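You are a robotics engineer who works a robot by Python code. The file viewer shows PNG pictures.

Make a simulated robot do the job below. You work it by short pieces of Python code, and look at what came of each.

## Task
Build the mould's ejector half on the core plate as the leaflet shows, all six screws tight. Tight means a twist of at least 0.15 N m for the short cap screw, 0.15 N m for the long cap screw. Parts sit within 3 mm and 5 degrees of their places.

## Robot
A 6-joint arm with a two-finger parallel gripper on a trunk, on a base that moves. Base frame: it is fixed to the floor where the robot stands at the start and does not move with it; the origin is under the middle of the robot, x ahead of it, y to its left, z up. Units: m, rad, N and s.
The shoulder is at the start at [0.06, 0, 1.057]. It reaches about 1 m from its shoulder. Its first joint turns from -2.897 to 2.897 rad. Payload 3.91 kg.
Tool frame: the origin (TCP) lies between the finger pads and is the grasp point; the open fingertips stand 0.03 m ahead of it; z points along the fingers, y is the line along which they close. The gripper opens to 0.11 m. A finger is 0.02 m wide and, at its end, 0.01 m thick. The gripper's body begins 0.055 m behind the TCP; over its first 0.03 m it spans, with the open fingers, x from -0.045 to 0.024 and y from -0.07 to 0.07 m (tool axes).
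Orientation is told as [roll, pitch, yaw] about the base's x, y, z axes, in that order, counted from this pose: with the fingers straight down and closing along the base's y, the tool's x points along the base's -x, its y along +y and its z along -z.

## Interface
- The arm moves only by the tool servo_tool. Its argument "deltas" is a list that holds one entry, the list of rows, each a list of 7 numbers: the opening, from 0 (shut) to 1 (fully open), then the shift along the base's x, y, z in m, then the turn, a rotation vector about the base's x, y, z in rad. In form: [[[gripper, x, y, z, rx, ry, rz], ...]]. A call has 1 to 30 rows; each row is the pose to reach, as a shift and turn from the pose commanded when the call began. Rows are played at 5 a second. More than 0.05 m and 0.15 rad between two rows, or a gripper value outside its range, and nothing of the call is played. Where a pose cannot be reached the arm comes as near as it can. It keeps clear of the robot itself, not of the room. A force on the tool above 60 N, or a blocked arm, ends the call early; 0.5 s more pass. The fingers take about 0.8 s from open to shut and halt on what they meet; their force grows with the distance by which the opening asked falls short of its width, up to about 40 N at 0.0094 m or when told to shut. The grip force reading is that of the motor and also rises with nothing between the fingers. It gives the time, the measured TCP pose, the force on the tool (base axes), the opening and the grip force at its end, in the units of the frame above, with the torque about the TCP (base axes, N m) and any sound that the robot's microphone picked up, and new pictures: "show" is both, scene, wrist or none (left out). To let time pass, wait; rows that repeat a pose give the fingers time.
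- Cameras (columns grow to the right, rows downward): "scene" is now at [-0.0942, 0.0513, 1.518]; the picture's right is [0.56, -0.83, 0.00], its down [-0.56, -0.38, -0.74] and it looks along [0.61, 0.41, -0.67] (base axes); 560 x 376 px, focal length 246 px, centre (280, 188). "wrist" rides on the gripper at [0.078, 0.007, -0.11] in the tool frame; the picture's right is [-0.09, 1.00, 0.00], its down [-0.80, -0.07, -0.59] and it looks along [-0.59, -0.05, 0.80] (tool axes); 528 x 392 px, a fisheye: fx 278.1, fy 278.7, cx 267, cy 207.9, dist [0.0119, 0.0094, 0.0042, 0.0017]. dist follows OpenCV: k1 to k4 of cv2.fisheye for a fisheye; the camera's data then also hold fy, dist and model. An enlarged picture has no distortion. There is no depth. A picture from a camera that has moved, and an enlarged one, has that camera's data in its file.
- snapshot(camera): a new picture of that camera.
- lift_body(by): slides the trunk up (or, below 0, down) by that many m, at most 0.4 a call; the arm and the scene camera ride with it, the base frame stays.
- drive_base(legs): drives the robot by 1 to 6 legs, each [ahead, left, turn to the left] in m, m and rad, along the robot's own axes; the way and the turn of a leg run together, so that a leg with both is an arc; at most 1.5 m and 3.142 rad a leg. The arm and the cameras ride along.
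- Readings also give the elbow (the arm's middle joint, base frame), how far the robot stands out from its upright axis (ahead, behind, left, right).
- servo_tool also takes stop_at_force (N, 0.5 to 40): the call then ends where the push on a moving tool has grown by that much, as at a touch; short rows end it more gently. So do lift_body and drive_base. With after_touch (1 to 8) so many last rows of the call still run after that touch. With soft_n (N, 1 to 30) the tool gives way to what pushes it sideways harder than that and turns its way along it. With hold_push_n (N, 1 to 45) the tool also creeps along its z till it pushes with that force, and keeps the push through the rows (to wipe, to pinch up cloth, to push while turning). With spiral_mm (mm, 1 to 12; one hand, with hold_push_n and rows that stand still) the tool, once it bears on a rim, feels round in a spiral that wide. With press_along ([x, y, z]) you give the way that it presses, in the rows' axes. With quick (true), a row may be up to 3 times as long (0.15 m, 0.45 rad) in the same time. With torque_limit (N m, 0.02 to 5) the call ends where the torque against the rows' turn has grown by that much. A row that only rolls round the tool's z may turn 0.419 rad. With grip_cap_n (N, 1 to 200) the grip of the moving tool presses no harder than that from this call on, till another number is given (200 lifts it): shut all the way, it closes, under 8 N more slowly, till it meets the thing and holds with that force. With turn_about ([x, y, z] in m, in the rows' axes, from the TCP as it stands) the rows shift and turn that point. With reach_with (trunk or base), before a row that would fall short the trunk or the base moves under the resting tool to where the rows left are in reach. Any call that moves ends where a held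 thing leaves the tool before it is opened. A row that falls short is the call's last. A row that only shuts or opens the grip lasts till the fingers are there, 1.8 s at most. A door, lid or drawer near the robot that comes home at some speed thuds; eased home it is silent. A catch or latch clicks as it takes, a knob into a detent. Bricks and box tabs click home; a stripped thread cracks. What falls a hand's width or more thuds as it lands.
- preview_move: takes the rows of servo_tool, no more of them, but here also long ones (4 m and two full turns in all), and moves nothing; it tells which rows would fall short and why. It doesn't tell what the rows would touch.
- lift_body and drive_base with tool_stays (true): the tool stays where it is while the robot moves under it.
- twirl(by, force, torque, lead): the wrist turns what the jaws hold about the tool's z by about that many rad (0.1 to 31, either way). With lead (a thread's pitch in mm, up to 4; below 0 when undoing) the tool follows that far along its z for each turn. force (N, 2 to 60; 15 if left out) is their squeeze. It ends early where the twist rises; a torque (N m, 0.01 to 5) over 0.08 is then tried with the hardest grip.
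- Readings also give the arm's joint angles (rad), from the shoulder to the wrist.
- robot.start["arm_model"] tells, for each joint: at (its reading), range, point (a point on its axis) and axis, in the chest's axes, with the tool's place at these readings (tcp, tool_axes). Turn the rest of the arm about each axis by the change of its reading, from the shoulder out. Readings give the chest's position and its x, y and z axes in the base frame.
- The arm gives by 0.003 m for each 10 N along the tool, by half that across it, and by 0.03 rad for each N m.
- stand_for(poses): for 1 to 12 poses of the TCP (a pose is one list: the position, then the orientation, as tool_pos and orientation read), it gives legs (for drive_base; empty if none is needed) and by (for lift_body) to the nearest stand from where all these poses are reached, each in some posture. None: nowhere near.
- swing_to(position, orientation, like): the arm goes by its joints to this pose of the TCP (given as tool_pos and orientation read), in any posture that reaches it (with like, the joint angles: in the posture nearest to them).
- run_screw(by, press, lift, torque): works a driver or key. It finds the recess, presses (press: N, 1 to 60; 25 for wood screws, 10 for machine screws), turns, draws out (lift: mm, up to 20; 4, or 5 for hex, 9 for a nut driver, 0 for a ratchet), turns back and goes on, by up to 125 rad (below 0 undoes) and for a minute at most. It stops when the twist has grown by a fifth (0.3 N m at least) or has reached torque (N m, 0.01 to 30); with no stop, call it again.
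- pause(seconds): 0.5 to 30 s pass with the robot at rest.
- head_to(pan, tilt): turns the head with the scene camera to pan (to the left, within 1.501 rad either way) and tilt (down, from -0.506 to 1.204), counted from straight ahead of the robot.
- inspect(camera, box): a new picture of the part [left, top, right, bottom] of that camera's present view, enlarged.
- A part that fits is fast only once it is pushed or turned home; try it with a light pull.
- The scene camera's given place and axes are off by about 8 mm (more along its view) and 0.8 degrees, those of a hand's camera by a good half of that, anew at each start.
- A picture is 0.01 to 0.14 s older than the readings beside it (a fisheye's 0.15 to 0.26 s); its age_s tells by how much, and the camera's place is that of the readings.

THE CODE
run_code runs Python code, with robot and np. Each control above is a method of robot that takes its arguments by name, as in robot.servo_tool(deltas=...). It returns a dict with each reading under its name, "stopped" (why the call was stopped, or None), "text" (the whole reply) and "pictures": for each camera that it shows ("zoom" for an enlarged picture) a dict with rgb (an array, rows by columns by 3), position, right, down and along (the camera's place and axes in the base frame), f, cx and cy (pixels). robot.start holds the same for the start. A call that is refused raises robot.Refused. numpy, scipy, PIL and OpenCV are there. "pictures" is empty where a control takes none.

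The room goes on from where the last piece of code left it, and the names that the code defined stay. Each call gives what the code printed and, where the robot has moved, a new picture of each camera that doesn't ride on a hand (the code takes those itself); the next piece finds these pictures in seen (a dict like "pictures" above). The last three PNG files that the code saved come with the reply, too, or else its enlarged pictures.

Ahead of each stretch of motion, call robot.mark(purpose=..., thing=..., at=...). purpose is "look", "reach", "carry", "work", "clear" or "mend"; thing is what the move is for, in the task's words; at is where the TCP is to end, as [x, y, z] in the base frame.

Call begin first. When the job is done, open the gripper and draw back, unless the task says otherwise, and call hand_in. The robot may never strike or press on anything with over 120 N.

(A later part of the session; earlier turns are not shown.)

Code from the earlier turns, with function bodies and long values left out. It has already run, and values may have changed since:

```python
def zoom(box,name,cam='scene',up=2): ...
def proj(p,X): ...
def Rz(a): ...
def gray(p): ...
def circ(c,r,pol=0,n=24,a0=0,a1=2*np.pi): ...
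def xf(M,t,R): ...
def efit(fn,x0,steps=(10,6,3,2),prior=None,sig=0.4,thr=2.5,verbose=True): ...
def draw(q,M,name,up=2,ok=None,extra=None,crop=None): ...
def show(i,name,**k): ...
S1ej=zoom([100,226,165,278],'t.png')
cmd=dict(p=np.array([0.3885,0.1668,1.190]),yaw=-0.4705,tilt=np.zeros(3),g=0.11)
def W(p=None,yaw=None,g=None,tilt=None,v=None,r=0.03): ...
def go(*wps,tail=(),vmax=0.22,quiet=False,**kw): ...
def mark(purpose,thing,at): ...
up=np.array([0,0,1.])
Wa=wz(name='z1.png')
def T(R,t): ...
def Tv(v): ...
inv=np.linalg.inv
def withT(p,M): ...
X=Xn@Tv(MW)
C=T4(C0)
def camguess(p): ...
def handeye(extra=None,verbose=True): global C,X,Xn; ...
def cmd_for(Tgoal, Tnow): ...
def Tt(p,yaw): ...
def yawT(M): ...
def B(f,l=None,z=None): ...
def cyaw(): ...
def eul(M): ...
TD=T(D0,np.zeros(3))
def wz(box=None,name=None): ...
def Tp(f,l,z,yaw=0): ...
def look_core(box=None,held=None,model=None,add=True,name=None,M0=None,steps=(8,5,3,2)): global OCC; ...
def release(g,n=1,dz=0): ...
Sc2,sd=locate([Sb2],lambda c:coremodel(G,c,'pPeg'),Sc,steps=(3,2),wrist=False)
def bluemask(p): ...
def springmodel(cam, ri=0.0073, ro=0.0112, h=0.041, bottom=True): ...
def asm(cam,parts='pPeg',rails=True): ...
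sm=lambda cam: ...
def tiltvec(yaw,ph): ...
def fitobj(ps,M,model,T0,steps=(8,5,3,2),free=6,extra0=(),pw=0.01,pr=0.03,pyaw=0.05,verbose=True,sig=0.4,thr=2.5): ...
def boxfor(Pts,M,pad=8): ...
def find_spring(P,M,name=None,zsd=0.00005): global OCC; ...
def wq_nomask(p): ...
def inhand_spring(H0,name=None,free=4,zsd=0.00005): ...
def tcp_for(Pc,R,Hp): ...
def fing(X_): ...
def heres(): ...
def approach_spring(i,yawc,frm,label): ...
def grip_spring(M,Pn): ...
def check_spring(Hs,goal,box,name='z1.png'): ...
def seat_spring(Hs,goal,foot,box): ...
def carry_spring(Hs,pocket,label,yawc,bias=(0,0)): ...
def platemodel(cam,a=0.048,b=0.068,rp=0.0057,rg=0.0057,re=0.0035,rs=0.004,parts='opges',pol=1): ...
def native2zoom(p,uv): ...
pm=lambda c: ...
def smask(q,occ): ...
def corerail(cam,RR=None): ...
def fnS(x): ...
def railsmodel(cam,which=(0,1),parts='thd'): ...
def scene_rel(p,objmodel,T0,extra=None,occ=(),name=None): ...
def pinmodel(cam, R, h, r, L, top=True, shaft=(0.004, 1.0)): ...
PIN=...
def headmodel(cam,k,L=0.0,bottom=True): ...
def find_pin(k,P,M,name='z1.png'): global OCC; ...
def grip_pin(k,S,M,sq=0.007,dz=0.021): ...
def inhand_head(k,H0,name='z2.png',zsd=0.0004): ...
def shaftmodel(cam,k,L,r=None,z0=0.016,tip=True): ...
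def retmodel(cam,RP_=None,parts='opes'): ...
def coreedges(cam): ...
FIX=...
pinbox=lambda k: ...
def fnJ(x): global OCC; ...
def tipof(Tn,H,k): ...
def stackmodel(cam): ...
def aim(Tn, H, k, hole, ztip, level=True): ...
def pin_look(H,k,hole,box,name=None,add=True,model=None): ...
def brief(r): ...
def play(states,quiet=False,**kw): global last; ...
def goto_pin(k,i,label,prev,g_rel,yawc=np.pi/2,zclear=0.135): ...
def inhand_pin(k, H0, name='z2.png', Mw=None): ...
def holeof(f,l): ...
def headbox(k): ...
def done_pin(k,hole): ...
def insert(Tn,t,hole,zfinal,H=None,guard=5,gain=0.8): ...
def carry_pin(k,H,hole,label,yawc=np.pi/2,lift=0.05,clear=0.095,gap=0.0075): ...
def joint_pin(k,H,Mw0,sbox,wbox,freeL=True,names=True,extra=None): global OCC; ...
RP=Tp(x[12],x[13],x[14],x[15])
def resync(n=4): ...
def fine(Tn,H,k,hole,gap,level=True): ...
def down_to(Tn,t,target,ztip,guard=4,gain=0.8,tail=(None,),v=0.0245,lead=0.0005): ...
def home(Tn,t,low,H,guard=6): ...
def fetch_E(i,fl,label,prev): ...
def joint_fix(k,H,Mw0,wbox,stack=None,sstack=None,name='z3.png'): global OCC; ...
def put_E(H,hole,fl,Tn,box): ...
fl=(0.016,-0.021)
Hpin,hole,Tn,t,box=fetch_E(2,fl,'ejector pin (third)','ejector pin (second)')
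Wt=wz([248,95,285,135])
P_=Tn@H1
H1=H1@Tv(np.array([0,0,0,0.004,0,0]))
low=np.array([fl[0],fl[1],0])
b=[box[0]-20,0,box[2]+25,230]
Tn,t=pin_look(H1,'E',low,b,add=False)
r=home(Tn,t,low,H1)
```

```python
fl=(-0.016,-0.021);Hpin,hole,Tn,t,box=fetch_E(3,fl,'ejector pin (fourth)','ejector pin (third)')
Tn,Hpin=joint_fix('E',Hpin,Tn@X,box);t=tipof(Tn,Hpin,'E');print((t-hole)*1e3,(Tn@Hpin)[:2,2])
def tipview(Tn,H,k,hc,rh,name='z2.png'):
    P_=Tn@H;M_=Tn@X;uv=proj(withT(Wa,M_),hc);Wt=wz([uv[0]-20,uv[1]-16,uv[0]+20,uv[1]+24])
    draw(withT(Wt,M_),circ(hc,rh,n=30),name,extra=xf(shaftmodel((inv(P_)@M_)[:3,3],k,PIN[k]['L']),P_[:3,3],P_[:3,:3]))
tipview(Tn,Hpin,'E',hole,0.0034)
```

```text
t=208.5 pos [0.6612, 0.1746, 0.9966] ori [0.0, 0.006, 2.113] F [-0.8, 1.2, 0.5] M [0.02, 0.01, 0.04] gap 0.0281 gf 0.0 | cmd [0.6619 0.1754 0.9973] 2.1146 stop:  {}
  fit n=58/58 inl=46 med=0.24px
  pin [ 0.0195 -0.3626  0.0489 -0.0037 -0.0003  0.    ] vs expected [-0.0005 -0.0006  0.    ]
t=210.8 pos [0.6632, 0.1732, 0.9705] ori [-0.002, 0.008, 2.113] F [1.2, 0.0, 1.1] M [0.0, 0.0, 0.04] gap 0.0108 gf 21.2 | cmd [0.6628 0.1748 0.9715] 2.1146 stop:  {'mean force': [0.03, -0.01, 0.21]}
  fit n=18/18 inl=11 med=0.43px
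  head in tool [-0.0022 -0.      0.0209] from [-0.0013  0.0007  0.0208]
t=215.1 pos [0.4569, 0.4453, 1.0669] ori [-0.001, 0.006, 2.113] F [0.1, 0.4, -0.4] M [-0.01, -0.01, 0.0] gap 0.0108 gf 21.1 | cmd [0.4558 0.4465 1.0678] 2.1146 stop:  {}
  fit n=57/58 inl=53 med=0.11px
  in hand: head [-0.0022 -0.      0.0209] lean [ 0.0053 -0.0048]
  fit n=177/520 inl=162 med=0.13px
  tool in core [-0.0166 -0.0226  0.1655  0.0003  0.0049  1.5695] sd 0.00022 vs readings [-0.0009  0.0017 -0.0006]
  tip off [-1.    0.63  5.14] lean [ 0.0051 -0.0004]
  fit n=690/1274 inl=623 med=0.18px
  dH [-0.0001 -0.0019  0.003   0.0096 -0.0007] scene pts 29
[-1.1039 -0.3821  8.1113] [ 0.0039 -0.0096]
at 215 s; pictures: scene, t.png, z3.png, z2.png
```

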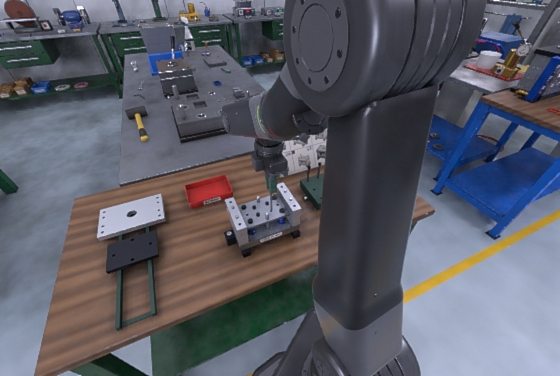

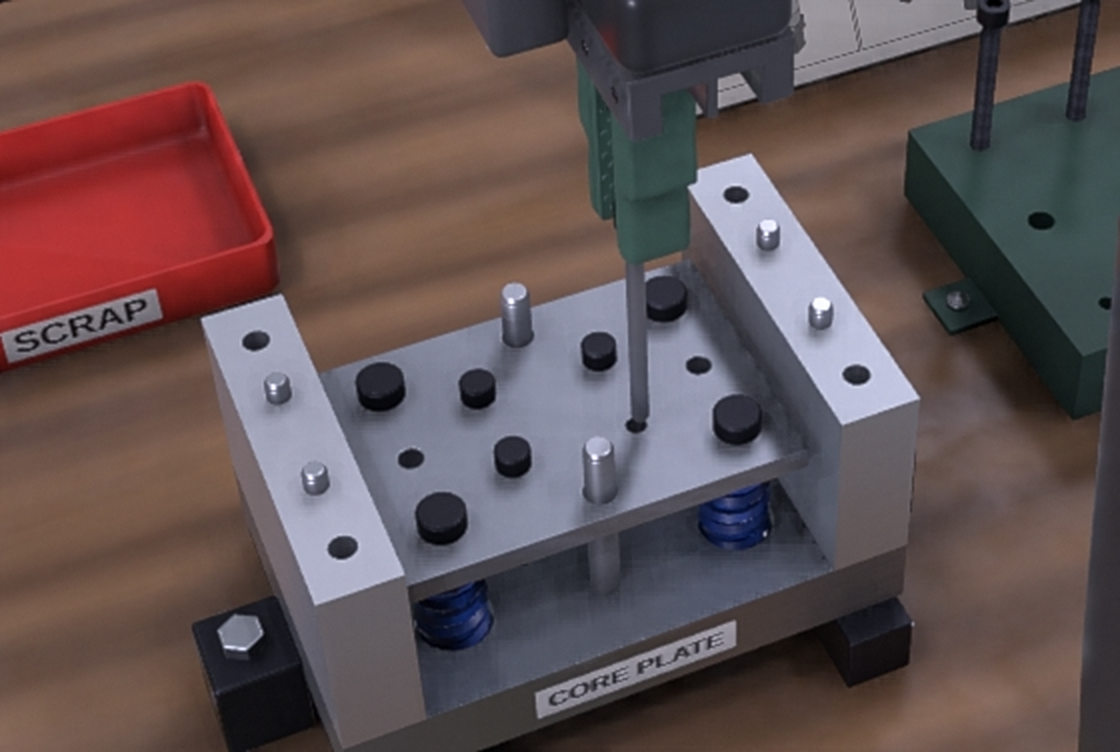

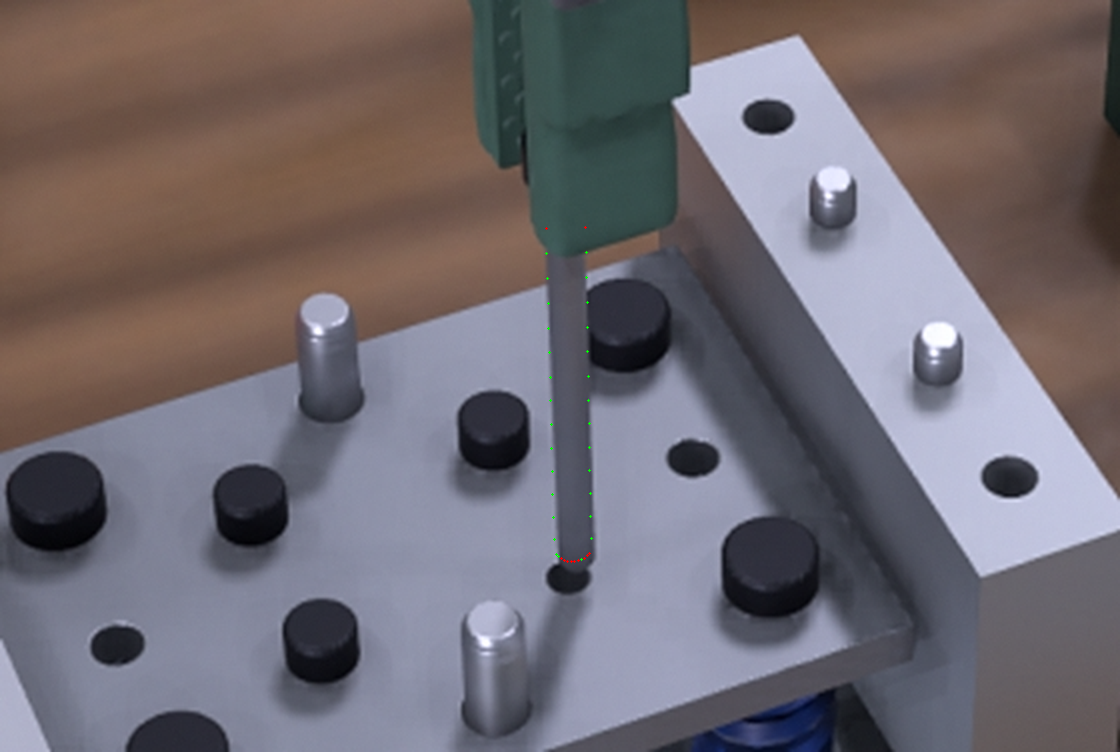

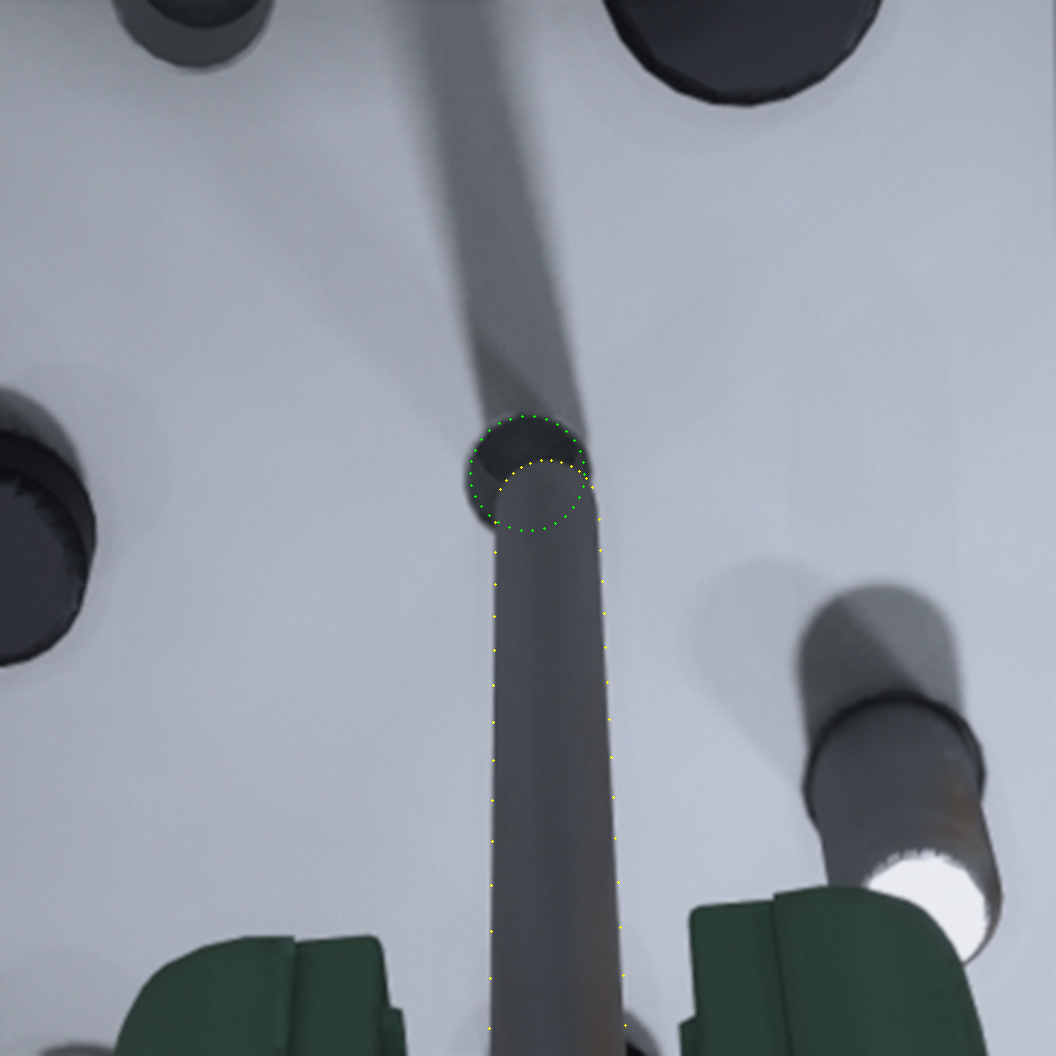

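```python
H1=Hpin@inv(Tv(np.array([-0.0001,-0.0019,0.003,0.0096,-0.0007,0])))
last=robot.pause(seconds=0.5)
Tn,t=pin_look(H1,'E',hole,box,add=False)
Tn2,H2=joint_fix('E',H1,Tn@X,box);t2=tipof(Tn2,H2,'E');print((t2-hole)*1e3,(Tn2@H2)[:2,2])
tipview(Tn,H1,'E',hole,0.0034)
```

```text
fit n=174/520 inl=165 med=0.11px
  tool in core [-0.0164 -0.0237  0.1647 -0.0001  0.0081  1.5696] sd 0.00036 vs readings [-0.0007  0.0008 -0.0014]
  tip off [-0.73 -0.79  4.25] lean [0.0047 0.0029]
  fit n=695/1274 inl=645 med=0.16px
  dH [-0.     -0.0005  0.0008  0.0023 -0.0004] scene pts 36
[-0.7057 -1.0544  5.0963] [ 0.0047 -0.0001]
at 216 s; pictures: scene, t.png, z3.png, z2.png
```

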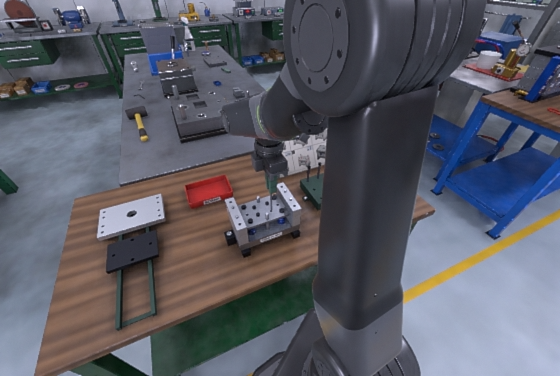

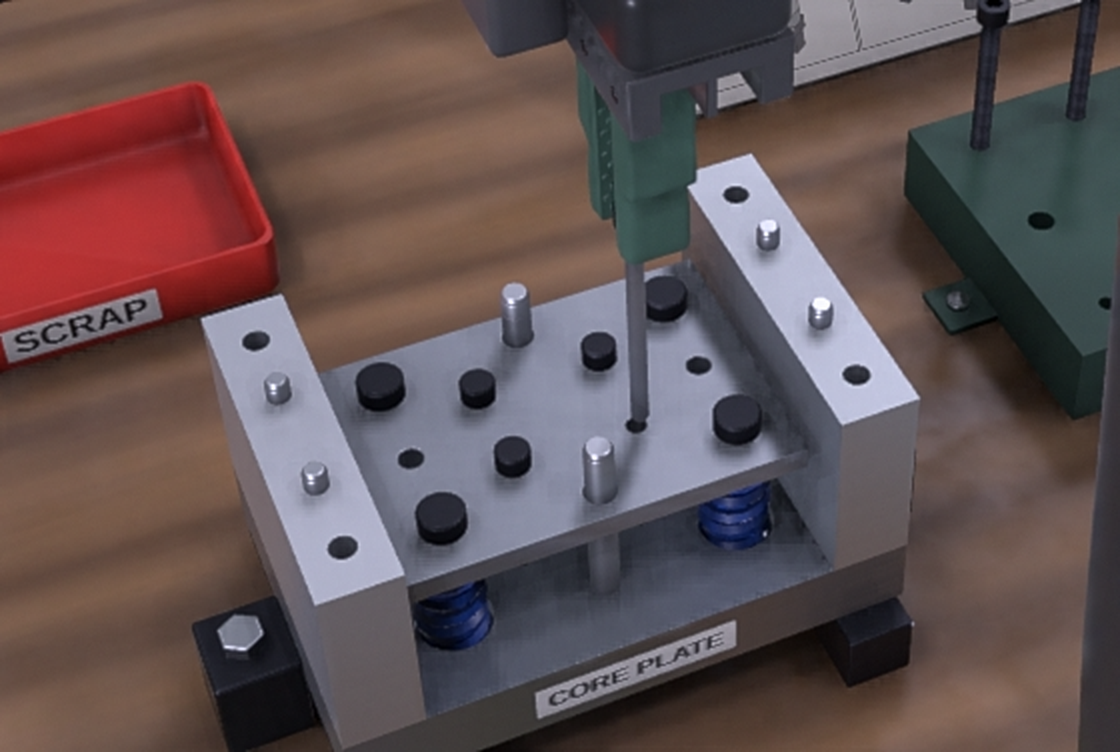

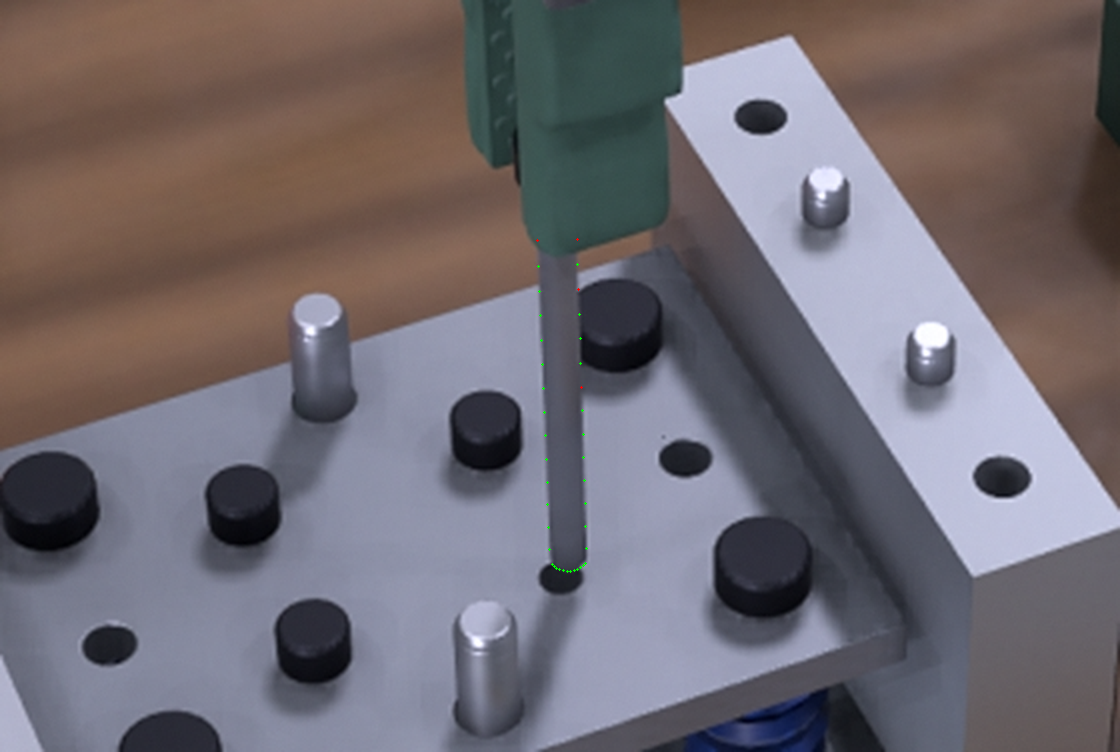

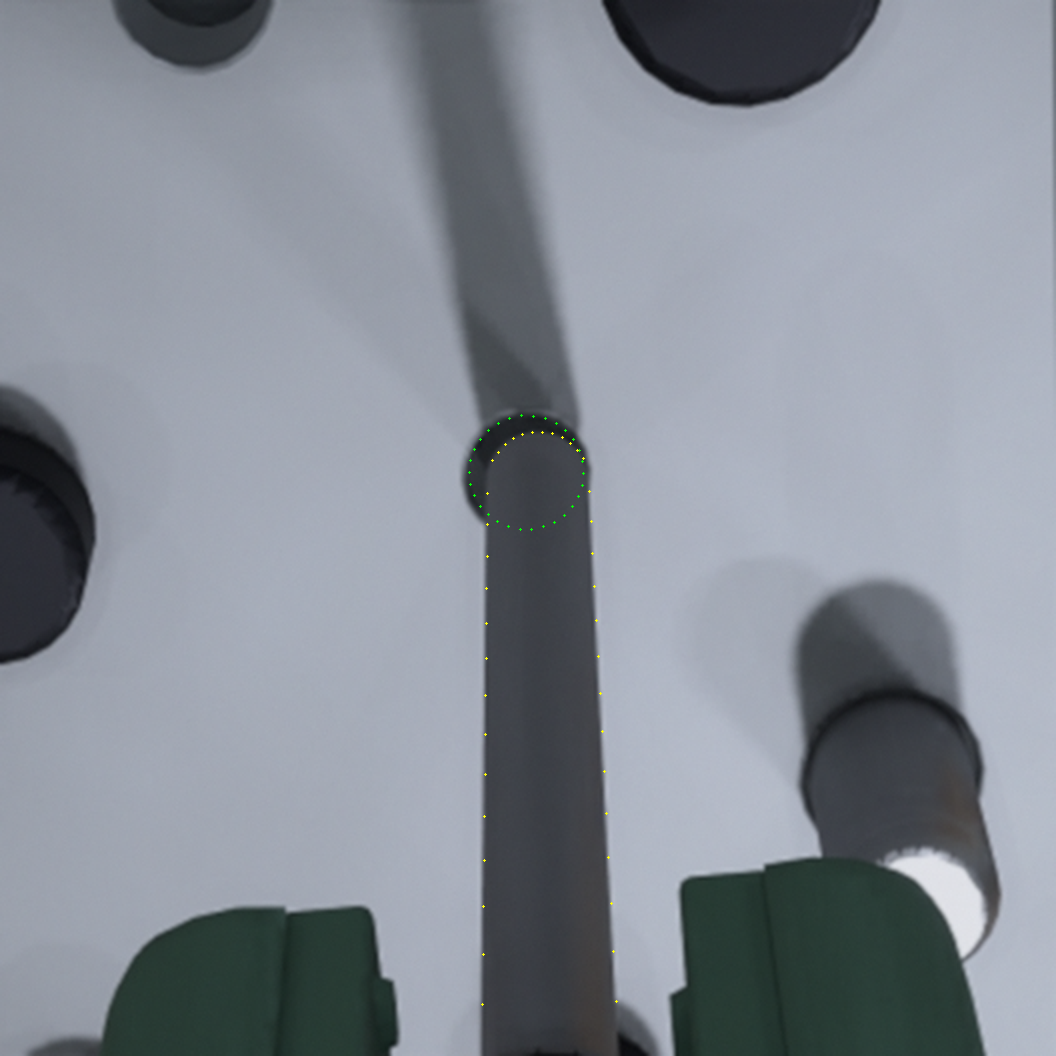

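```python
H1=H2;Tn,t=Tn2,t2
r=down_to(Tn,t,hole,0.004,gain=0.85,tail=(None,None))
assert not r['stopped']
low=np.array([fl[0],fl[1],0]);b=[box[0]-20,0,box[2]+25,230]
Tn,t=pin_look(H1,'E',low,b,add=False)
assert np.linalg.norm((t-low)[:2])<0.0011
r=home(Tn,t,low,H1);assert done_pin('E',hole)
Se=zoom([100,226,165,278],'t.png');gray(Se);gray(S1ej)
def ejmodel(cam,a=0.048,b=0.068,rg=0.0054,rs=0.0045): return platemodel(cam,a,b,rg=rg,rs=rs,parts='ogs')
EJ=fitobj([Se],Sc2,ejmodel,Tp(0.0745,0.390,-0.0225),steps=(14,8,5,3,2),free=4,extra0=(0.048,0.068,0.0054,0.0045),thr=1.5);print(eul(EJ),fitobj.x);show(0,'z1.png');EJD=fitobj.x.copy()
```

```text
t=219.4 pos [0.4562, 0.4479, 1.0191] ori [0.002, 0.005, 2.113] F [-0.5, 0.7, -0.3] M [0.0, -0.04, 0.02] gap 0.0108 gf 20.8 | cmd [0.4559 0.4476 1.02  ] 2.1146 stop:  {'mean force': [-0.19, 0.02, -0.31]}
  fit n=169/520 inl=159 med=0.11px
  tool in core [-0.0159 -0.0234  0.1177  0.0029  0.0071  1.5694] sd 0.00029 vs readings [-0.0007 -0.0012 -0.0006]
  tip off [-0.66 -0.74  4.77] lean [ 0.0073 -0.0004]
t=221.5 pos [0.4564, 0.4471, 0.9823] ori [0.004, 0.003, 2.113] F [-1.7, -0.2, 0.2] M [0.01, 0.04, 0.01] gap 0.0108 gf 20.9 | cmd [0.4558 0.448  0.983 ] 2.1146 stop:  {}
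  tool z over plate 0.0352
  fit n=151/152 inl=151 med=0.06px
[ 0.0705  0.3902 -0.0219 -0.     -0.     -0.    ] [0.0481 0.068  0.0051 0.0044]
at 221 s; pictures: scene, t.png, z1.png
```

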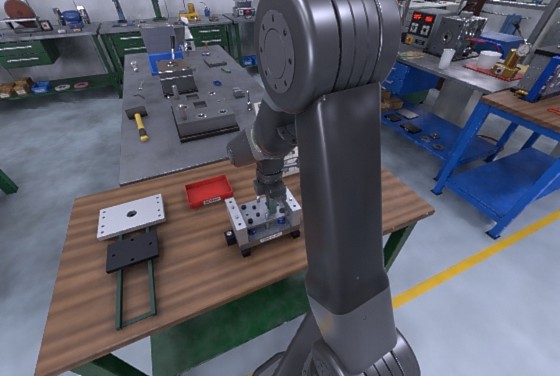

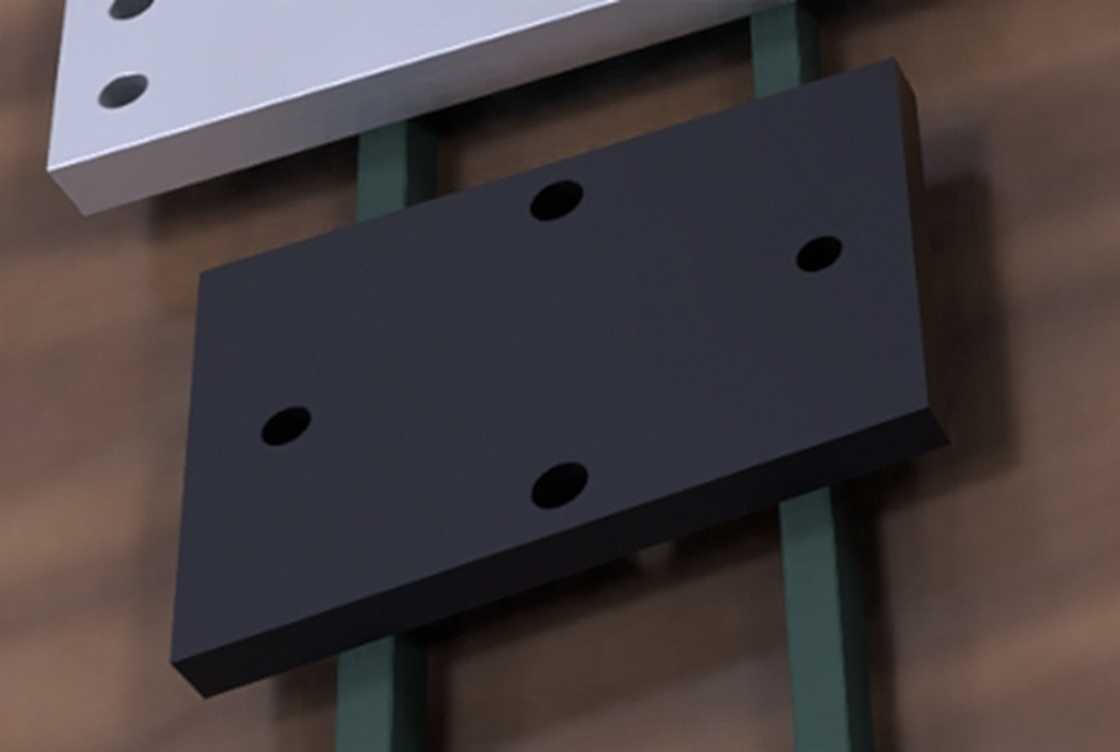

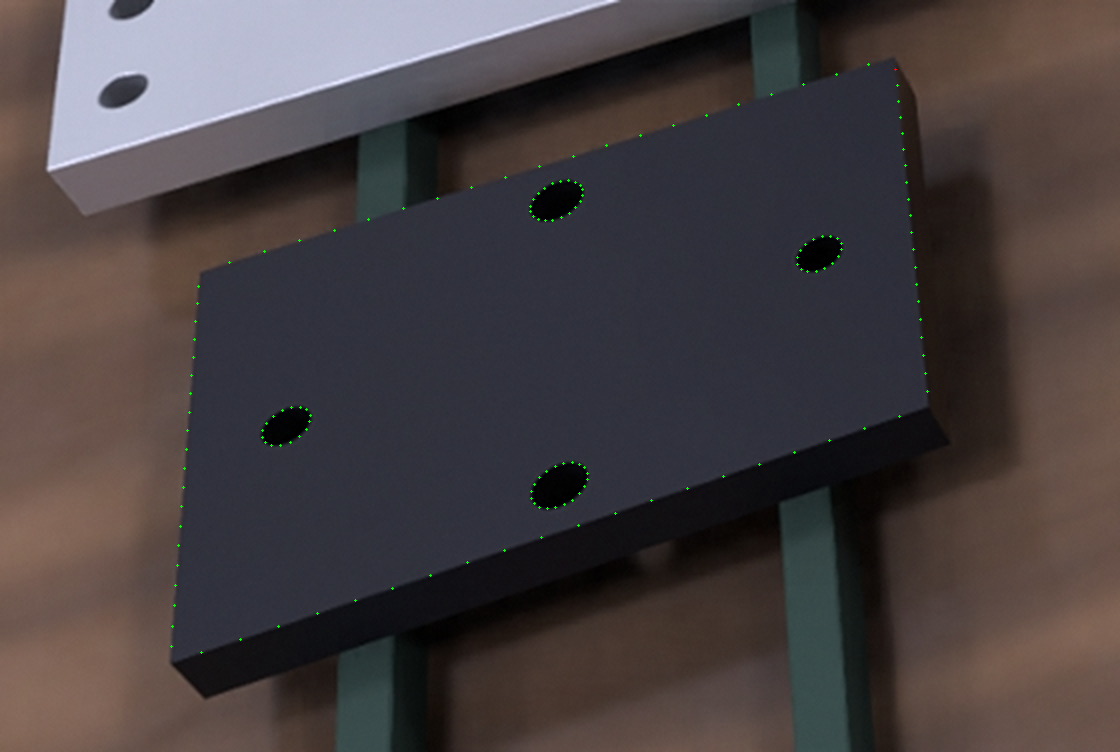

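```python
handeye(fing)
mark('clear','ejector pin (fourth)',B(-0.016,-0.021,0.135));release(0.019)
P=EJ[:3,3];mark('reach','ejector plate',B(P)+0.015*up)
go(W(B(-0.016,-0.021,0.14),tilt=np.zeros(3),r=0.022),W(B(P[0],P[1]-0.05,0.125),cyaw()+np.pi/2,0.11,r=0.06),W(B(P)+0.05*up),tail=(None,None))
Wd=wz();M=camguess(Wd);OCC=[]
em=lambda c:ejmodel(c,*EJD)
Wp=wz([130,20,400,240]);En=fitobj([Wp],M,em,EJ,steps=(10,6,3,2),thr=1.5);print(eul(En),efit.sd);show(0,'z1.png')
Sall=zoom([218,176,308,256],'z2.png')
```

```text
C [0.4576 0.4747 0.9007 0.5444] [0.0001 0.0001 0.0005 0.0013] 
X [ 0.0757  0.0045 -0.1148 -0.4875 -0.5268  1.602 ] [0.0002 0.0003 0.0004 0.0003 0.0008 0.001 ] rms 1.1161348183546247
t=226.3 pos [0.3171, 0.8441, 0.9274] ori [-0.003, 0.004, 2.112] F [0.6, 0.5, -0.1] M [0.0, 0.01, -0.01] gap 0.1078 gf 0.0 | cmd [0.3159 0.845  0.9288] 2.1152 stop:  {'mean force': [0.05, -0.08, 0.01]}
  fit n=116/152 inl=116 med=0.12px
[ 0.0707  0.39   -0.021   0.0027  0.0005  0.0001] [0.     0.     0.0001 0.0021 0.0022 0.0006]
at 226 s; pictures: scene, z1.png, z2.png
```

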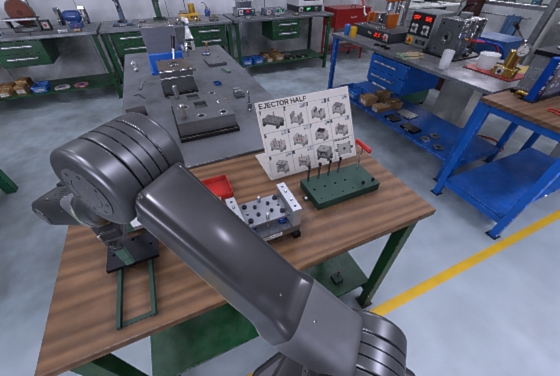

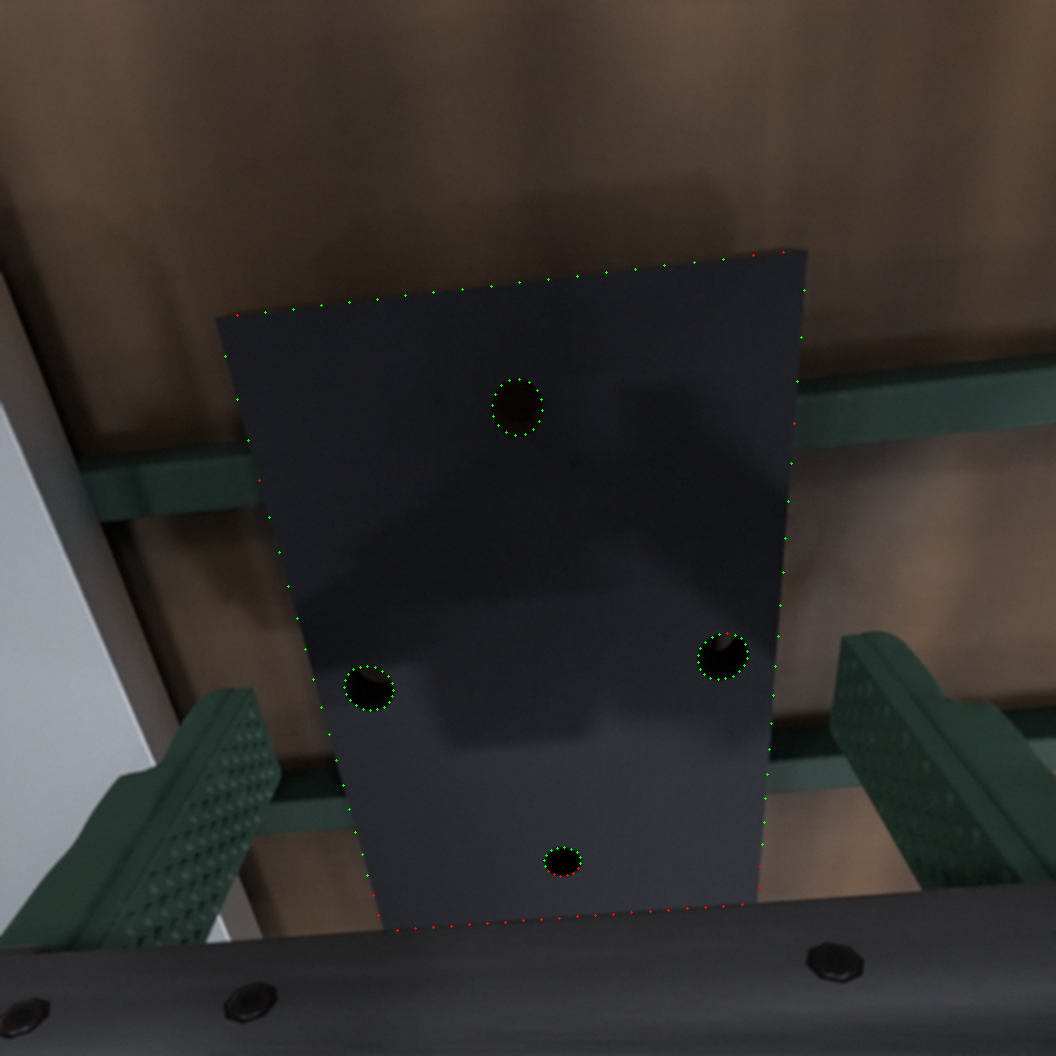

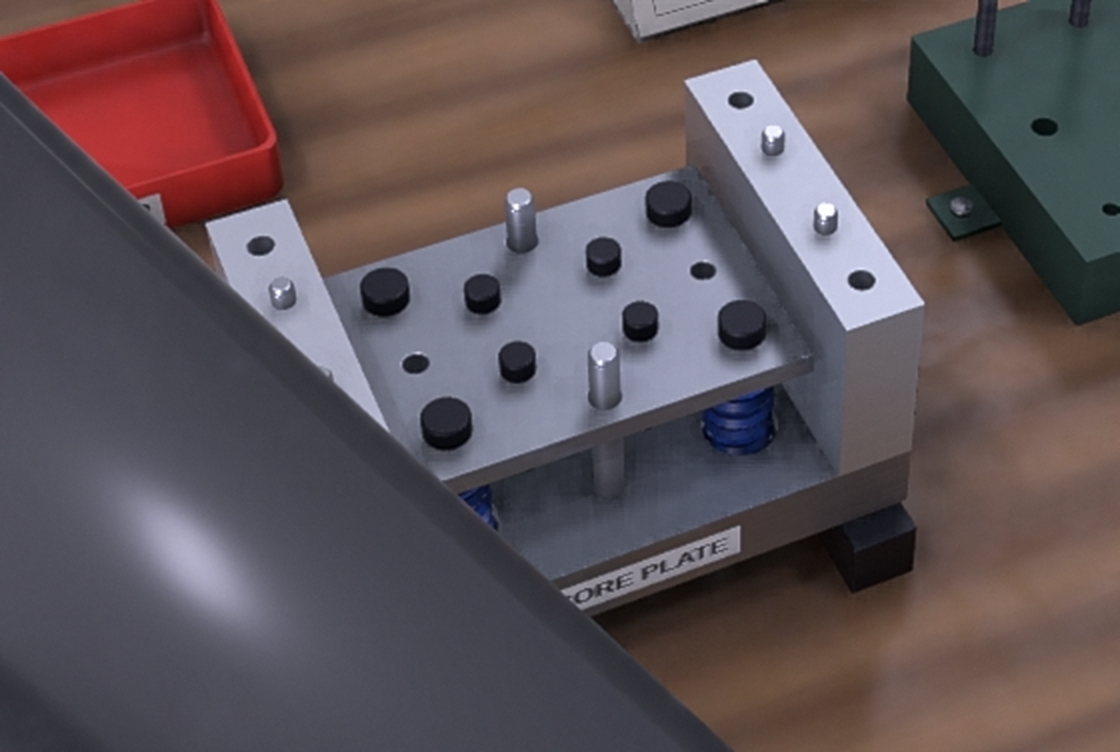

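```python
Tnow=M@inv(X)
p,yw,tl=cmd_for(Tt(En[:3,3]+0.015*up,yawT(En)+np.pi/2),Tnow);print(p,yw,tl)
go(W(p+0.022*up,yw),W(p),tail=(0.0,0.0),vmax=0.1)
assert 0.093<last['finger_gap']<0.098
OCC=[];Wp=wz([110,20,420,240]);Hp=fitobj([Wp],X,em,X@inv(camguess(Wp))@En,steps=(10,6,3,2),thr=1.5);print(eul(Hp@T(Rz(np.pi/2),np.zeros(3))@TD))
goalT=Tp(0,0,0.0885)@inv(Hp)
mark('carry','ejector plate',B(0,0,0.082))
go(W(cmd['p']+0.02*up,v=0.08,r=0.01),W(B(P[0],P[1]-0.01,0.137),r=0.08),W(B(0,0.0,0.132),r=0.015),W(B(goalT[:3,3])),tail=(None,None),vmax=0.2)
OCC=[];Wp=wz([140,30,385,240]);Hp2=fitobj([Wp],X,em,Hp,steps=(5,3,2),thr=1.5);print(eul(Hp2@T(Rz(np.pi/2),np.zeros(3))@TD));show(0,'z1.png')
FIXS=list(FIX);FIX=[];ejbox=((-0.049,-0.069,-0.013),(0.049,0.069,0.0005))
M,Tnow=look_core([[120,0,260,75],[255,0,395,60]],(Hp2,ejbox),model=lambda c:railsmodel(c,(0,)),steps=(10,6,3,2),add=False)
print('plate',eul(Tnow@Hp2))
Sm2=zoom([218,176,308,256],'t.png');gray(Sm2)
print('plate by scene',eul(scene_rel(Sm2,em,Tnow@Hp2,name='z2.png')))
```

```text
[0.3158 0.8459 0.8964] 2.119179070642045 [ 0.0028  0.0038 -0.    ]
t=228.4 pos [0.3153, 0.8452, 0.8957] ori [0.002, 0.008, 2.112] F [1.0, 0.3, -0.4] M [0.07, -0.16, -0.06] gap 0.0961 gf 40.4 | cmd [0.3158 0.8459 0.8964] 2.1192 stop:  {'mean force': [-1.61, -1.04, 1.27]}
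  fit n=85/152 inl=84 med=0.09px
[-0.0005  0.      0.0164  0.0008 -0.0117 -0.0033]
t=233.1 pos [0.4581, 0.4724, 1.0065] ori [0.003, 0.008, 2.111] F [-0.3, -0.7, -12.6] M [-0.06, 0.01, -0.01] gap 0.0961 gf 39.6 | cmd [0.4578 0.4744 1.0056] 2.1192 stop:  {'mean force': [0.19, -0.2, -12.83]}
  fit n=75/152 inl=71 med=0.09px
[-0.0006 -0.      0.0164 -0.0014 -0.0153 -0.0024]
  fit n=126/264 inl=126 med=0.21px
  tool in core [ 0.0001 -0.0029  0.1043  0.0041  0.0062  1.568 ] sd 0.00029 vs readings [ 0.0004 -0.0016 -0.0013]
plate [ 0.0001 -0.0024  0.0879  0.0091  0.0056 -0.0004]
  fit n=387/492 inl=374 med=0.13px
plate by scene [ 0.0001 -0.0017  0.0877  0.0047  0.005  -0.0001]
at 233 s; pictures: scene, z1.png, t.png, z2.png
```

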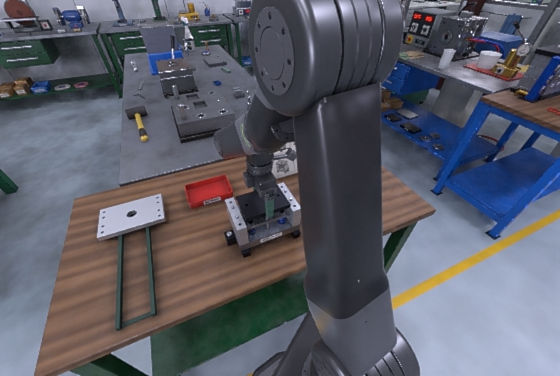

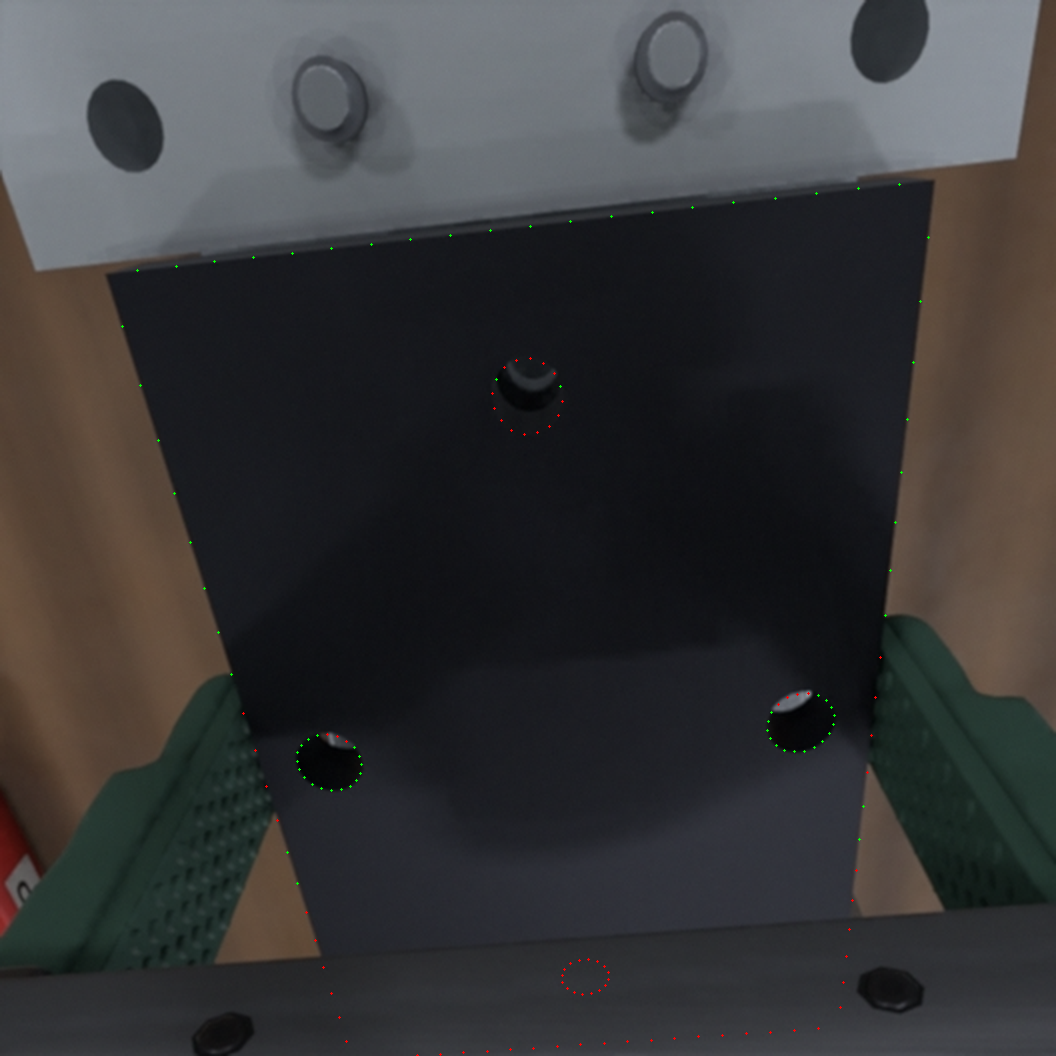

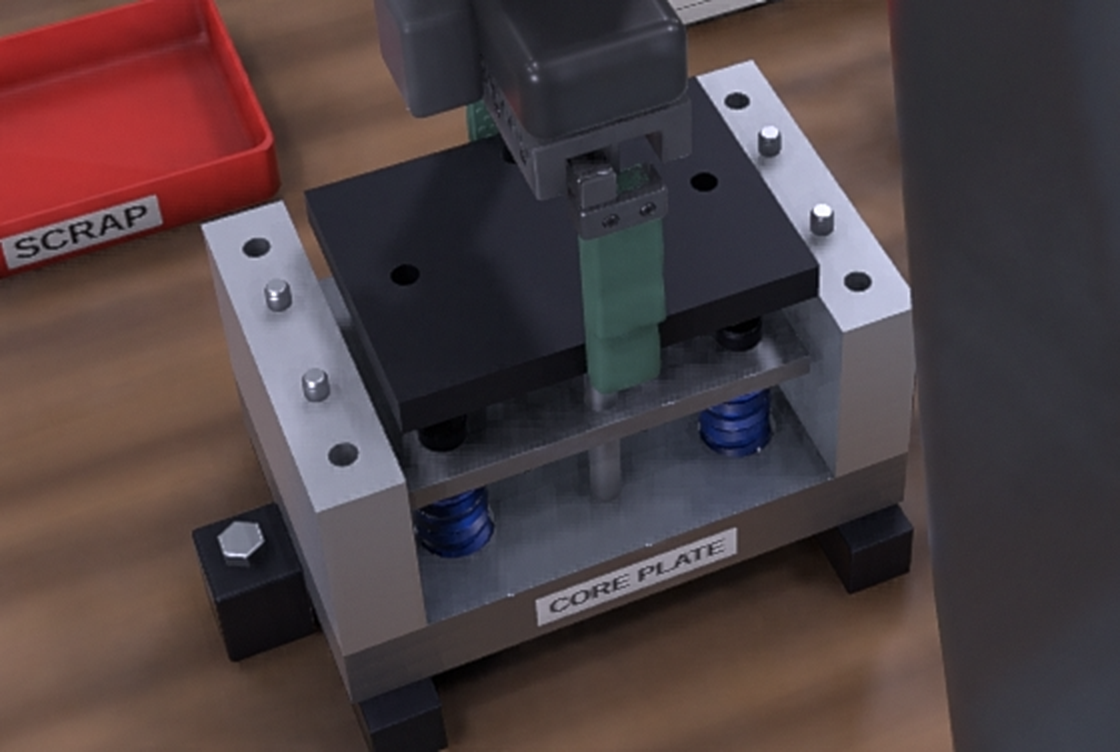

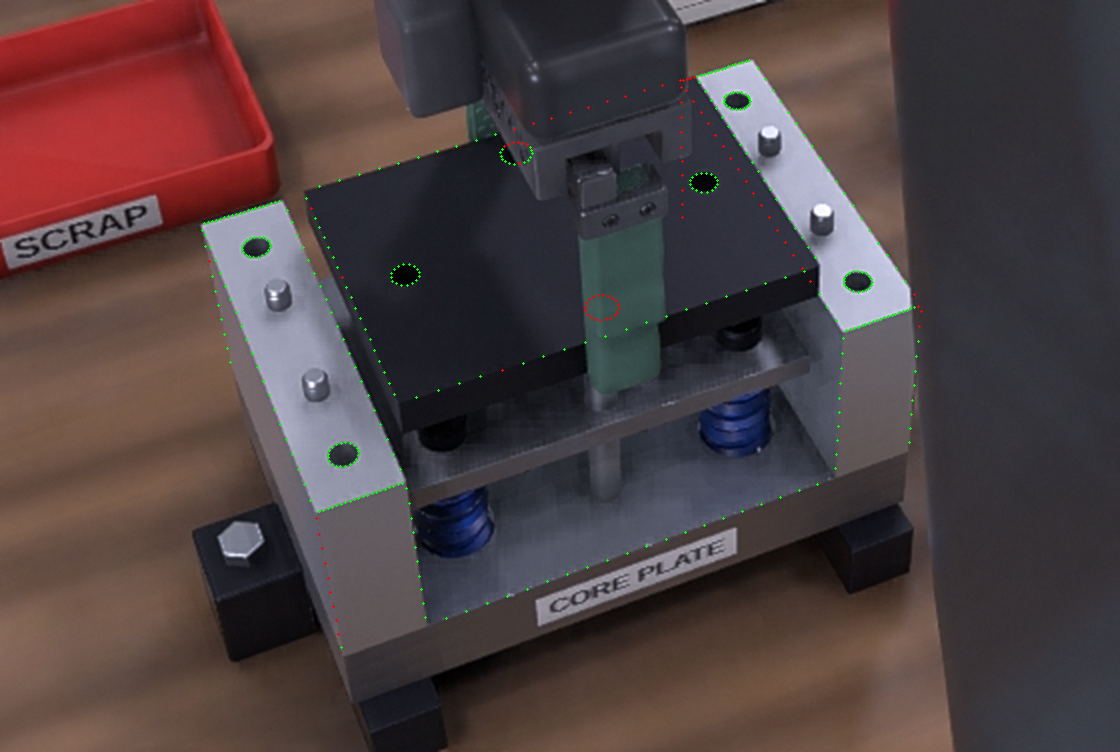

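```python
Rc=C[:3,:3];Hp=Hp2
go(W(cmd['p']+Rc@np.array([0,0.0019,-0.0045]),tilt=cmd['tilt']+Rc@np.array([-0.004,-0.004,0])),vmax=0.02,tail=(None,None))
M,Tnow=look_core([[120,0,260,75],[255,0,395,60]],(Hp,ejbox),model=lambda c:railsmodel(c,(0,)),steps=(10,6,3,2),add=False)
Pw=Tnow@Hp;print('plate',eul(Pw))
Sm2=zoom([218,176,308,256],'t.png');gray(Sm2)
Ps=scene_rel(Sm2,em,Tnow@Hp);print('plate by scene',eul(Ps))
```

```text
t=234.0 pos [0.4565, 0.4747, 1.0006] ori [-0.003, 0.012, 2.113] F [0.3, 1.2, -12.8] M [0.0, -0.01, 0.01] gap 0.0961 gf 40.3 | cmd [0.4569 0.4761 1.0011] 2.1192 stop:  {'mean force': [-0.03, 0.16, -12.8]}
  fit n=128/264 inl=127 med=0.22px
  tool in core [-0.0007  0.0006  0.0994 -0.0027  0.011   1.5678] sd 0.00024 vs readings [ 0.0006 -0.0009 -0.0011]
plate [-0.0006  0.001   0.083   0.0043 -0.0013 -0.0005]
  fit n=392/492 inl=362 med=0.14px
plate by scene [-0.0002  0.0008  0.0828  0.0027 -0.0015  0.0017]
at 234 s; pictures: scene, t.png
```

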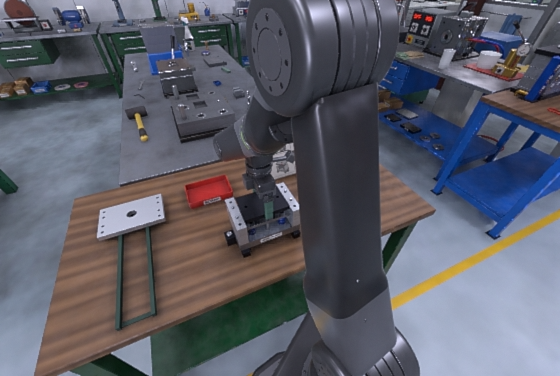

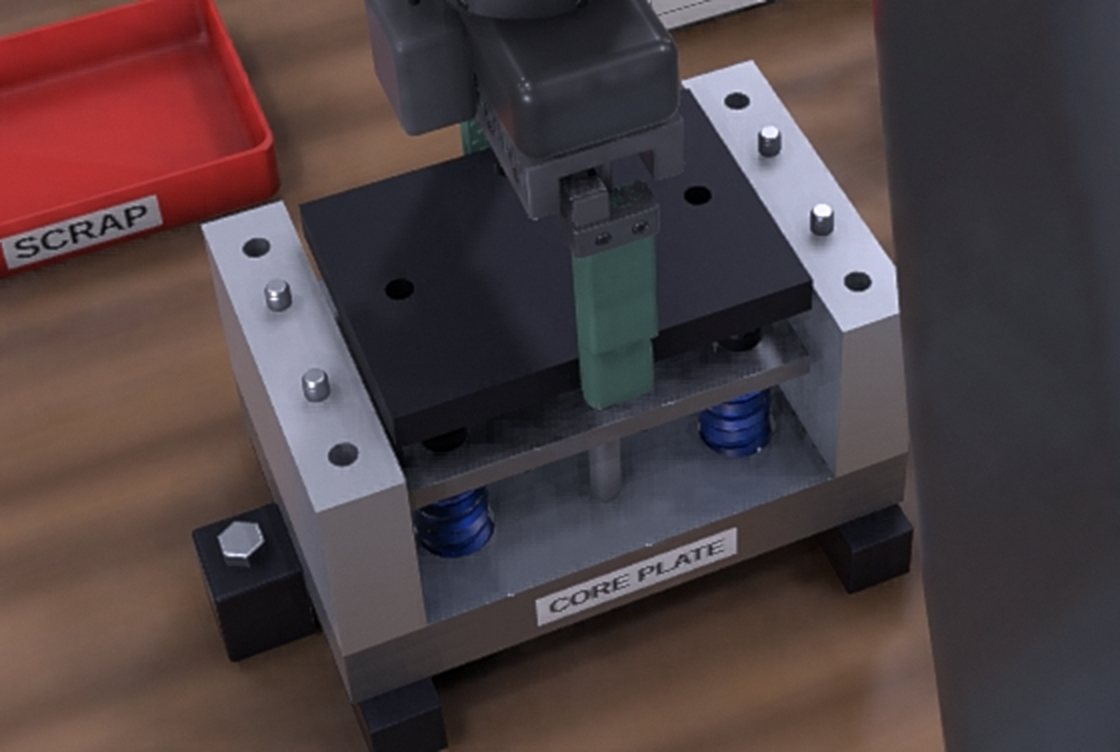

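```python
p=cmd['p']+Rc@np.array([0.0003,-0.0006,0])
r=go(W(p-0.001*up,r=0,v=0.008),W(p-0.014*up,r=0),W(p-0.0195*up,v=0.008),vmax=0.018,stop_at_force=16,tail=(None,None))
M,Tnow=look_core([[100,0,260,75],[255,0,415,60]],(Hp,ejbox),model=lambda c:railsmodel(c,(0,)),steps=(10,6,3,2),add=False)
Pw=Tnow@Hp;print('plate',eul(Pw))
Sm2=zoom([218,176,308,256],'z2.png');gray(Sm2)
Ps=scene_rel(Sm2,em,Tnow@Hp);print('plate by scene',eul(Ps))
```

```text
t=236.2 pos [0.4578, 0.4741, 0.9796] ori [-0.003, 0.012, 2.113] F [0.4, 0.5, -12.6] M [0.0, 0.01, 0.03] gap 0.0961 gf 40.0 | cmd [0.4574 0.4757 0.9816] 2.1192 stop:  {'mean force': [0.33, -0.09, -13.12]}
  fit n=129/264 inl=129 med=0.20px
  tool in core [ 0.0002 -0.0006  0.0793 -0.0036  0.0109  1.568 ] sd 0.00018 vs readings [ 0.0003  0.0003 -0.0004]
plate [ 0.0003 -0.0002  0.0629  0.0044 -0.0022 -0.0003]
  fit n=353/492 inl=325 med=0.18px
plate by scene [-0.0004  0.001   0.0638 -0.0061  0.001  -0.0043]
at 236 s; pictures: scene, z2.png
```

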